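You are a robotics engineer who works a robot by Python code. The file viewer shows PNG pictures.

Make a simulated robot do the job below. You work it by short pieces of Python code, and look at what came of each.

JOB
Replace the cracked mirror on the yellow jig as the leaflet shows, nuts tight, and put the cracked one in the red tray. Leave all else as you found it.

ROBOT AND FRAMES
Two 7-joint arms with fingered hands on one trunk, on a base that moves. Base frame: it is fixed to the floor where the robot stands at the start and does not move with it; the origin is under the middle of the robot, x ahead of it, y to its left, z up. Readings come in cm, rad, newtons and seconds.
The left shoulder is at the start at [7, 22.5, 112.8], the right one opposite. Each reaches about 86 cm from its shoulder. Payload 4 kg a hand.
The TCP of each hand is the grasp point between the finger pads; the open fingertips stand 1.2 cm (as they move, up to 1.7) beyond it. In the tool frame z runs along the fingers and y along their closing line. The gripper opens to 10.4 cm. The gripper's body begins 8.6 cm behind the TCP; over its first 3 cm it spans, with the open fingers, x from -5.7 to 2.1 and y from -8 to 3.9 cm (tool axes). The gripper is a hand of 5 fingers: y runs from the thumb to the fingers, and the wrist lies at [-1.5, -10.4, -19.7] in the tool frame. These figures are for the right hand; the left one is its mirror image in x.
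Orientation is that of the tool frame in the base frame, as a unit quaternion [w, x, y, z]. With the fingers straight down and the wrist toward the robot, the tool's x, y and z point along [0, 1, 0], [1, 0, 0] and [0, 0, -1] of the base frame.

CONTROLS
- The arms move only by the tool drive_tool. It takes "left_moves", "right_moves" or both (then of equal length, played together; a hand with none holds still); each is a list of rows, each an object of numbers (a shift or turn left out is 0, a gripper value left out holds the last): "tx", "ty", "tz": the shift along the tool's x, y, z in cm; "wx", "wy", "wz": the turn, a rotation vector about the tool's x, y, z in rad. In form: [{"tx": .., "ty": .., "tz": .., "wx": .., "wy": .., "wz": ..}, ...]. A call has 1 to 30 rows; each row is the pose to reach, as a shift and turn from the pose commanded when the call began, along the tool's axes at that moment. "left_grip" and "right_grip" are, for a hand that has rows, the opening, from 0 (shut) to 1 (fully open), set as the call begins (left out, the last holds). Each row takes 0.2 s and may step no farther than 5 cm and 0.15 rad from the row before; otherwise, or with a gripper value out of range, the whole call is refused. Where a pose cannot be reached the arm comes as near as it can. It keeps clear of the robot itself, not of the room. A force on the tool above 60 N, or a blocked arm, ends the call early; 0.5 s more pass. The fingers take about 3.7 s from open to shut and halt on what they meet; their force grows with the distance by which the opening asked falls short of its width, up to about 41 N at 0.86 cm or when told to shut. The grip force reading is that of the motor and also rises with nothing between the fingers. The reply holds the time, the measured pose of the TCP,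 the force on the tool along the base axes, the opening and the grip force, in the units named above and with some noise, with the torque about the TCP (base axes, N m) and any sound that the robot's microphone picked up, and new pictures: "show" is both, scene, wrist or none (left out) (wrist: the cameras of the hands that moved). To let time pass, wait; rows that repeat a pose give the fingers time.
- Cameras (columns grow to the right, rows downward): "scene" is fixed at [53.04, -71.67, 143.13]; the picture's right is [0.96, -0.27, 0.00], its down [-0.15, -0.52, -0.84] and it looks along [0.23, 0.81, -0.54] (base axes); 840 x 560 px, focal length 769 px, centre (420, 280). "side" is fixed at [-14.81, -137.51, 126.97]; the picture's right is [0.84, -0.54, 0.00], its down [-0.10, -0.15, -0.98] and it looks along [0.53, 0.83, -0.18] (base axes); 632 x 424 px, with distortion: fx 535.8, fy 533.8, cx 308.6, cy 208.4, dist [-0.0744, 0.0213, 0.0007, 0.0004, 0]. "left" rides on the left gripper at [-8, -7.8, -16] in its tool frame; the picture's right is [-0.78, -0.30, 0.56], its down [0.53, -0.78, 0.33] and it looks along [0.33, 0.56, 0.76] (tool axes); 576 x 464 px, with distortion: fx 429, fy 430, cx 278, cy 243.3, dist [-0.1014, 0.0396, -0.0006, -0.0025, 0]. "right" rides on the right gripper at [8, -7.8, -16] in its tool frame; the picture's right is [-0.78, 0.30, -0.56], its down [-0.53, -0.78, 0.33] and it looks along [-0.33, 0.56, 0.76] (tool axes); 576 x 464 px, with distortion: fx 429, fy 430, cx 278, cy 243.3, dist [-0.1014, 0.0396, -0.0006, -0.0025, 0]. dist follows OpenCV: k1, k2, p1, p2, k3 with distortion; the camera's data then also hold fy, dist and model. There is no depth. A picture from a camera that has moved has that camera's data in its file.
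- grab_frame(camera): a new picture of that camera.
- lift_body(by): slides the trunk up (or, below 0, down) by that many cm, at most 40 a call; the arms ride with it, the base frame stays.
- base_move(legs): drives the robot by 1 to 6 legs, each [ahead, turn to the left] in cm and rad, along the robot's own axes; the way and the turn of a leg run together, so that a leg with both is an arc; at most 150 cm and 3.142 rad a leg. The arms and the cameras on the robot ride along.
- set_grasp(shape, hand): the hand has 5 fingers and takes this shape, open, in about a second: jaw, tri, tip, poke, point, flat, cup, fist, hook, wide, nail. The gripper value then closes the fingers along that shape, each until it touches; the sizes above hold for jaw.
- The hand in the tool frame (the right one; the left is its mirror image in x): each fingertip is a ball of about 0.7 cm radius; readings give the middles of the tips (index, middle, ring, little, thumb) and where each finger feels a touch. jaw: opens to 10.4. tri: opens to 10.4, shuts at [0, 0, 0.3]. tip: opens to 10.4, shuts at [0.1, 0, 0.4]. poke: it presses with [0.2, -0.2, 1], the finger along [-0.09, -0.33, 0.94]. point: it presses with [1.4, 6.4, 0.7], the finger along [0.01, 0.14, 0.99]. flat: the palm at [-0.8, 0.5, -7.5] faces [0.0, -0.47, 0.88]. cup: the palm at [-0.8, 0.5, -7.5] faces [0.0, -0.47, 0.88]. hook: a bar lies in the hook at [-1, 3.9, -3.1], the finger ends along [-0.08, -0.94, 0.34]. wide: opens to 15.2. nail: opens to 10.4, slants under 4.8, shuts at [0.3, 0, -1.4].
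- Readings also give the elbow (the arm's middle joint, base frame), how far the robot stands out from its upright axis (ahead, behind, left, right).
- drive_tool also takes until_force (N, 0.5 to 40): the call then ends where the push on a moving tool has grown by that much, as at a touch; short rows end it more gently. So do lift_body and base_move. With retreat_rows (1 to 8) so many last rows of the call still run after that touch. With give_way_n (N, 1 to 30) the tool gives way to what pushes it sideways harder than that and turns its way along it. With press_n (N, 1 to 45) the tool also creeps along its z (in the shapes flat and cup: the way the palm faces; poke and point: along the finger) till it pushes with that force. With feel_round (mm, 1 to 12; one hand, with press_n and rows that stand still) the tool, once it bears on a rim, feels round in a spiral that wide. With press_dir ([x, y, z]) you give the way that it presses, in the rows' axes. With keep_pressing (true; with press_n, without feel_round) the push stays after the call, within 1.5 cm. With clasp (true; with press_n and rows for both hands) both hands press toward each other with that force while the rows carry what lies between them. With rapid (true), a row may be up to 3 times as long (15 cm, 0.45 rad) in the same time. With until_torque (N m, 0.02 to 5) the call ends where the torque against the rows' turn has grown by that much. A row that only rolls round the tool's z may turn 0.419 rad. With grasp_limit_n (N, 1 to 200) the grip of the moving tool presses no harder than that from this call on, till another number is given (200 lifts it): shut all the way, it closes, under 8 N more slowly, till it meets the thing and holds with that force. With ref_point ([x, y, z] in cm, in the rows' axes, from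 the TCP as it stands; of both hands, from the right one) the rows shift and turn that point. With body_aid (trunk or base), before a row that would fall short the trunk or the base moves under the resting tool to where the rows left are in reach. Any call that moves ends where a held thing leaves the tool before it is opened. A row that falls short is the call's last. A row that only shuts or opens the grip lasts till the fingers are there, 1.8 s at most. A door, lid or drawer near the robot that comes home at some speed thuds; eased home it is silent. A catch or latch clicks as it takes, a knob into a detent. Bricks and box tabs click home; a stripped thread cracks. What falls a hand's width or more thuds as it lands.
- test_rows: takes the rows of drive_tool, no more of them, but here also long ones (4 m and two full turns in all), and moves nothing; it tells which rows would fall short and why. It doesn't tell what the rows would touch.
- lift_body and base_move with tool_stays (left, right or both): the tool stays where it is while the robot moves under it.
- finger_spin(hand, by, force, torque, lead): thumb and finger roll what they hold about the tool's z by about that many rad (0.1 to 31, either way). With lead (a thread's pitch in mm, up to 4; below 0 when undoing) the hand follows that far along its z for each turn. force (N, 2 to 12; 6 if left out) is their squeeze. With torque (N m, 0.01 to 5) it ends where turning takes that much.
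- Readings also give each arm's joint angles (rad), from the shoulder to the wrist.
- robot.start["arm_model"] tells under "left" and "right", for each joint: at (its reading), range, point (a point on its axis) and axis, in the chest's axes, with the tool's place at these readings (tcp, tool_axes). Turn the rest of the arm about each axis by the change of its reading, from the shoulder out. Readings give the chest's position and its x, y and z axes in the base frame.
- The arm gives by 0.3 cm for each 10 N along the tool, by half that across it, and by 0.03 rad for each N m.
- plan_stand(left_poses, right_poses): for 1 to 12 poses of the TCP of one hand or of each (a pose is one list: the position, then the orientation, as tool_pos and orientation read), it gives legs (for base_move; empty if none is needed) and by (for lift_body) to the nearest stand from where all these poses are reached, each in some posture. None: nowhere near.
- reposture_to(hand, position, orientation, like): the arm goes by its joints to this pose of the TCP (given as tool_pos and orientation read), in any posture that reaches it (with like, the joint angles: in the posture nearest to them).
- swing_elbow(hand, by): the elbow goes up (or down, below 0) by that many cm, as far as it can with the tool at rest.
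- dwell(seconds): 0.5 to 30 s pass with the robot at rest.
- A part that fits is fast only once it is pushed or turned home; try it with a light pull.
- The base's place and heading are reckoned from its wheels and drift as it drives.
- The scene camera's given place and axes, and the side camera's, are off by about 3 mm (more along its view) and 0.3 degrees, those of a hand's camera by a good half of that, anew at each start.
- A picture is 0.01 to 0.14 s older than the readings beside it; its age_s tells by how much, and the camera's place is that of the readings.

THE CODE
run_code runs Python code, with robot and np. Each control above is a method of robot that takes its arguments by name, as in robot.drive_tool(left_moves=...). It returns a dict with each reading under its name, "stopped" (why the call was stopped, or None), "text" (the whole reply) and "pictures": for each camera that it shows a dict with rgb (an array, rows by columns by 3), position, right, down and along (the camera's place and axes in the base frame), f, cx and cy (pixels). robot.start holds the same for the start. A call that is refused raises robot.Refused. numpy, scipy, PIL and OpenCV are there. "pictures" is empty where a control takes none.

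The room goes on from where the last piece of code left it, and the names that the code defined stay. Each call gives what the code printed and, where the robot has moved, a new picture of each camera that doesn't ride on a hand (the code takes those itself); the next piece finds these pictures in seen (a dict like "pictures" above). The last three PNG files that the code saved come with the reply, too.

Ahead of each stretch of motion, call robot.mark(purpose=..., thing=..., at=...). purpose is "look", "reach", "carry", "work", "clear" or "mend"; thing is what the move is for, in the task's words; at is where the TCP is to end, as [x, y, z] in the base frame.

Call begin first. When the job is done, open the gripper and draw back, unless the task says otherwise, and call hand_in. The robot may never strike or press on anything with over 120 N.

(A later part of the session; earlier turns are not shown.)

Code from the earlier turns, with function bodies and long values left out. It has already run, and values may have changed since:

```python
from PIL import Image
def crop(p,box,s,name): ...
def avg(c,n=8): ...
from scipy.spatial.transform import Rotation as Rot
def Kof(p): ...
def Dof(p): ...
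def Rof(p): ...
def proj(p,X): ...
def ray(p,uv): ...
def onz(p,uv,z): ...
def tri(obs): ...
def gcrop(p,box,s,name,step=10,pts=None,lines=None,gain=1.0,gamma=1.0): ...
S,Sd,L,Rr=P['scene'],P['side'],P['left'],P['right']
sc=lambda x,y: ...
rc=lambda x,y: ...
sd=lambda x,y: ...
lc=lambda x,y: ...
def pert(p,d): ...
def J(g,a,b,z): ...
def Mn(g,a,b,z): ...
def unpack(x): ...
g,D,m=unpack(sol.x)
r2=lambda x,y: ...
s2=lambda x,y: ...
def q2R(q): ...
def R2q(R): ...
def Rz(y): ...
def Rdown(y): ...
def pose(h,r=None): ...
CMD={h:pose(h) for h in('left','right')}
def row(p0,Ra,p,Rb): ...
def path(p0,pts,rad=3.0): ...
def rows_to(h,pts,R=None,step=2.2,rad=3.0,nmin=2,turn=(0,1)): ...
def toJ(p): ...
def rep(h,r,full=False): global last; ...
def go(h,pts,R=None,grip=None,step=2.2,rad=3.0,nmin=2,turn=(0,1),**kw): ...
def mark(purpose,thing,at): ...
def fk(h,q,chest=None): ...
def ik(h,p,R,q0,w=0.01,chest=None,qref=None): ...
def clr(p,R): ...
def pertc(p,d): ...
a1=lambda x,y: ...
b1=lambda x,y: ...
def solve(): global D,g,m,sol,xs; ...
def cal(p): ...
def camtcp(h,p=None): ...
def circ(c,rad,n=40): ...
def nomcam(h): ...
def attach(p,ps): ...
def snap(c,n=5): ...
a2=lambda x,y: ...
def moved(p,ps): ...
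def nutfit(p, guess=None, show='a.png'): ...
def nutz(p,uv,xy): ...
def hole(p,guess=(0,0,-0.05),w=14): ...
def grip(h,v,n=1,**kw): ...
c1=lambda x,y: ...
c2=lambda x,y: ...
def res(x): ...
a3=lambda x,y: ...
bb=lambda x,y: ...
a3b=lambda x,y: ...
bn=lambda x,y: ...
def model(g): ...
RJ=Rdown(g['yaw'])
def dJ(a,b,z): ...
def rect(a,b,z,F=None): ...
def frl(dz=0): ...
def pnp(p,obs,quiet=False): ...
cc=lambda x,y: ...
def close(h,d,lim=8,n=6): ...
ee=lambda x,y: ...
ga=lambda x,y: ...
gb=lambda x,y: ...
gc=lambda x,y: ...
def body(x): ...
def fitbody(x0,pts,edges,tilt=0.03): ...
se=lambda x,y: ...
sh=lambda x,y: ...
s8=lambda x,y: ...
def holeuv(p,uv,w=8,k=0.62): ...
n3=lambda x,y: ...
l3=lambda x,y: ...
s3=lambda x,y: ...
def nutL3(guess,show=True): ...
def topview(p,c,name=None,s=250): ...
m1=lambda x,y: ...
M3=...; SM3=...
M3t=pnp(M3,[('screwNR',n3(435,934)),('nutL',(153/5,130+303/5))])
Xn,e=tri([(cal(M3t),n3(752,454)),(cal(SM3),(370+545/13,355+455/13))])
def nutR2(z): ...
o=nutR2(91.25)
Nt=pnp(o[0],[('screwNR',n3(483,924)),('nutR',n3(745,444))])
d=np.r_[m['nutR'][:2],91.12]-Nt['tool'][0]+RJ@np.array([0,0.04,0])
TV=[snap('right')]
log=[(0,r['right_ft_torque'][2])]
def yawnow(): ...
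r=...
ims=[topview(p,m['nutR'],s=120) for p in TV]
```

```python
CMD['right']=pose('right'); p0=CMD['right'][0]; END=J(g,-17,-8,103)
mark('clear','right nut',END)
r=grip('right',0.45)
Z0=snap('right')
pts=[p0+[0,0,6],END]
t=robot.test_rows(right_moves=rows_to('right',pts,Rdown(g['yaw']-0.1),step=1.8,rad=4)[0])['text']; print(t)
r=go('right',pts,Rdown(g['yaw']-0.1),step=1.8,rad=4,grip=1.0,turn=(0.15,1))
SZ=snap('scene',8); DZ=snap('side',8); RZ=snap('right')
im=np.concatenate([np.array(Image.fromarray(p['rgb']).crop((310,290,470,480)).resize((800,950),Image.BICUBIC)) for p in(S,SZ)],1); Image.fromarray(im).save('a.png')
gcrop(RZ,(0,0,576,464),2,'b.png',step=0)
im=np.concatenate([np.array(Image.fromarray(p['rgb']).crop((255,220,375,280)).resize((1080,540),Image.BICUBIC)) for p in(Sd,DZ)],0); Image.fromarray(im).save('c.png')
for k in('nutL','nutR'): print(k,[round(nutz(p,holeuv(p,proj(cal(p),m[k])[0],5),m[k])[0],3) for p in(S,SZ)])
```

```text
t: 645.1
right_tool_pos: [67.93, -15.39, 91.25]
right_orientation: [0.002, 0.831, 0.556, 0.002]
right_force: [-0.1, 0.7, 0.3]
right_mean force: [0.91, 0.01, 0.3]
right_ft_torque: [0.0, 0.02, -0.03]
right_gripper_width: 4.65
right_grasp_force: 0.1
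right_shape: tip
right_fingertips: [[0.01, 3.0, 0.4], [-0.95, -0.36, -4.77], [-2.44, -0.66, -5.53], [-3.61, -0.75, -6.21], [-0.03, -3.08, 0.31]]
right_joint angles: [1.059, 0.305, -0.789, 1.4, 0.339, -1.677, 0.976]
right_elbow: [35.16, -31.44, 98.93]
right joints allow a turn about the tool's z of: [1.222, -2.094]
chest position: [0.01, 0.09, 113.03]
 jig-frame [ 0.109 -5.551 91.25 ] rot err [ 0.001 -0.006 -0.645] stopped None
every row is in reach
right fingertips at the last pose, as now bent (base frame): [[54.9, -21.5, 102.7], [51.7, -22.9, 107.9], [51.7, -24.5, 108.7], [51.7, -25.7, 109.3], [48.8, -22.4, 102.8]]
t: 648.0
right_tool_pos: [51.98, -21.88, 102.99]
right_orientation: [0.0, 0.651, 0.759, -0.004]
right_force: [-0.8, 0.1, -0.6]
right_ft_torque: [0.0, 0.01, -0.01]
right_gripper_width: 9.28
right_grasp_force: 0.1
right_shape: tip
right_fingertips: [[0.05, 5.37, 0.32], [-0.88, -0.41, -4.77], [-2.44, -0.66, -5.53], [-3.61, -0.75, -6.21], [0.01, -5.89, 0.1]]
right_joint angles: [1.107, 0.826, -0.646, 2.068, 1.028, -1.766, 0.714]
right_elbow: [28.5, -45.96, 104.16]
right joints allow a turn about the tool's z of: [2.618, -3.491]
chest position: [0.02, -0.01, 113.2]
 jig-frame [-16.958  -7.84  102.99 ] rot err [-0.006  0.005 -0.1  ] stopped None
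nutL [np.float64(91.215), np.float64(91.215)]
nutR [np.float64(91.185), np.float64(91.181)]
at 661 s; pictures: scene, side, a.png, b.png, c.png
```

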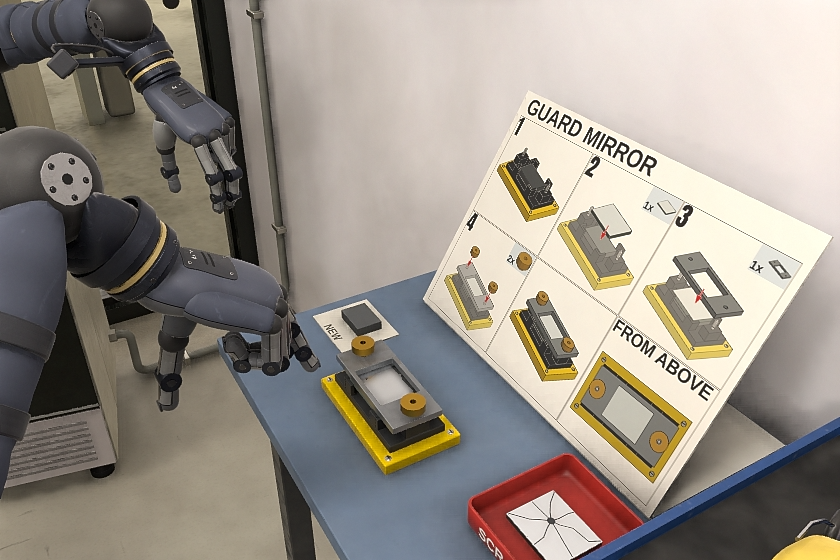

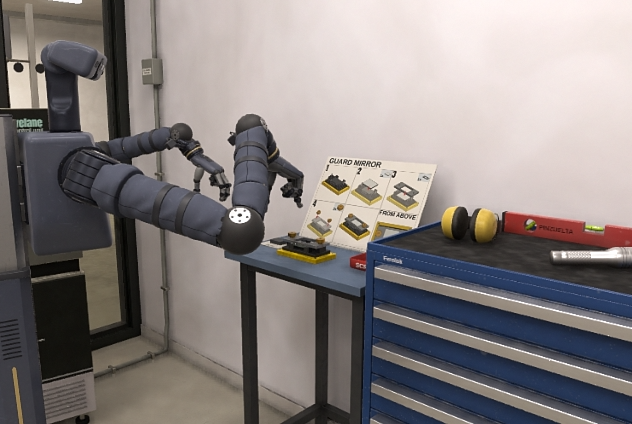

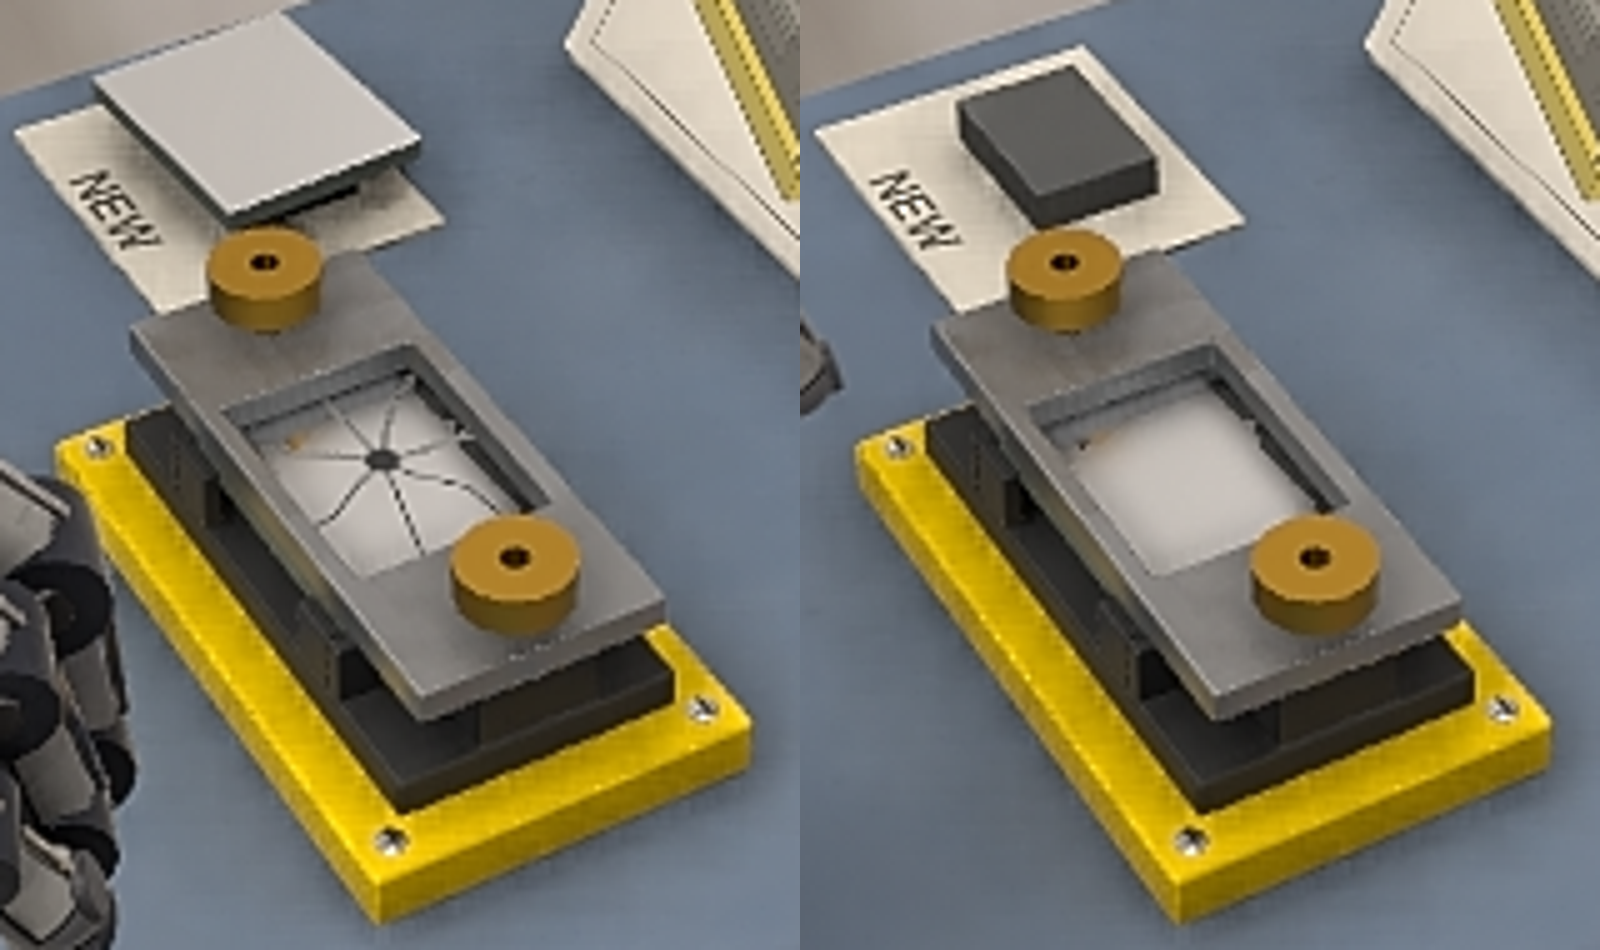

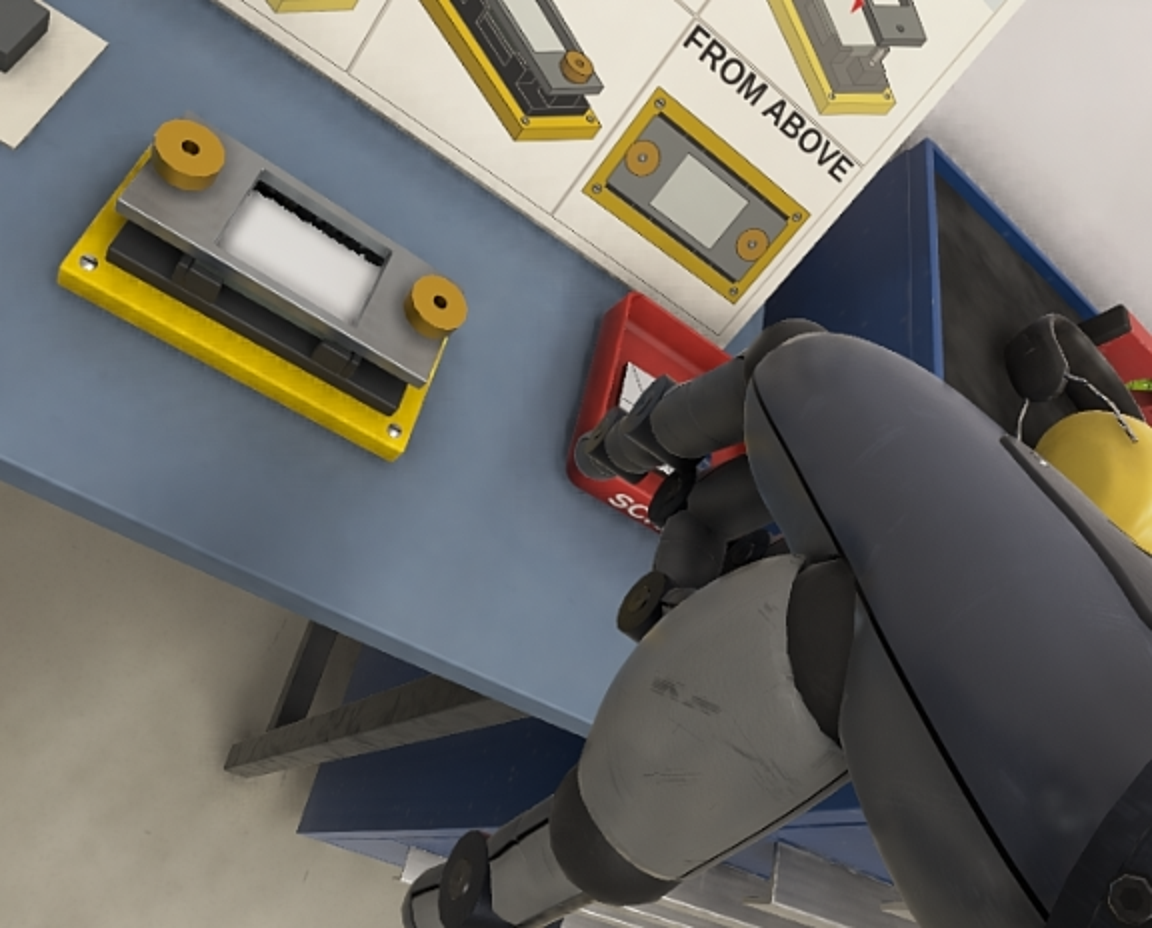

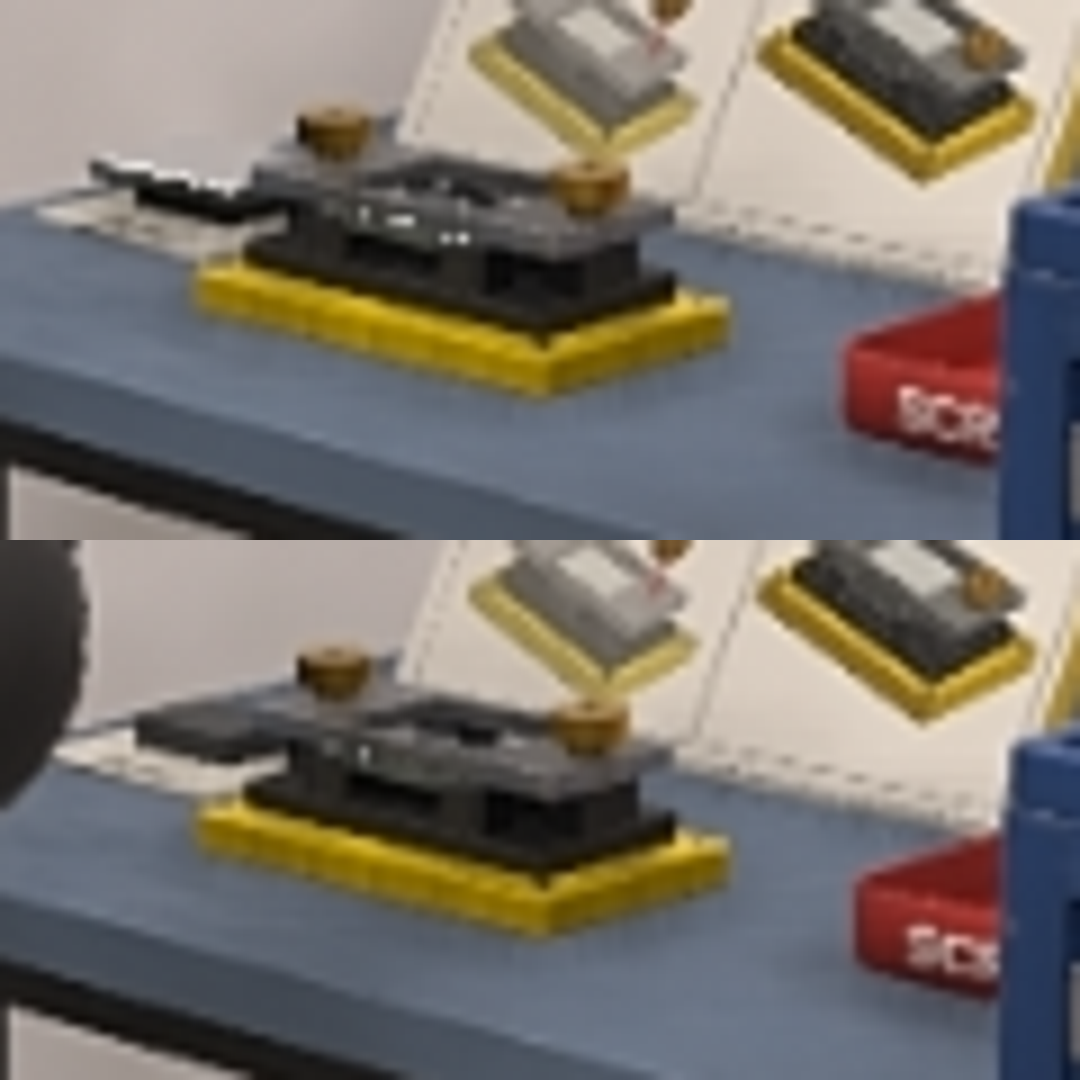

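Request:
hand_in()

```text
Handed in.
```

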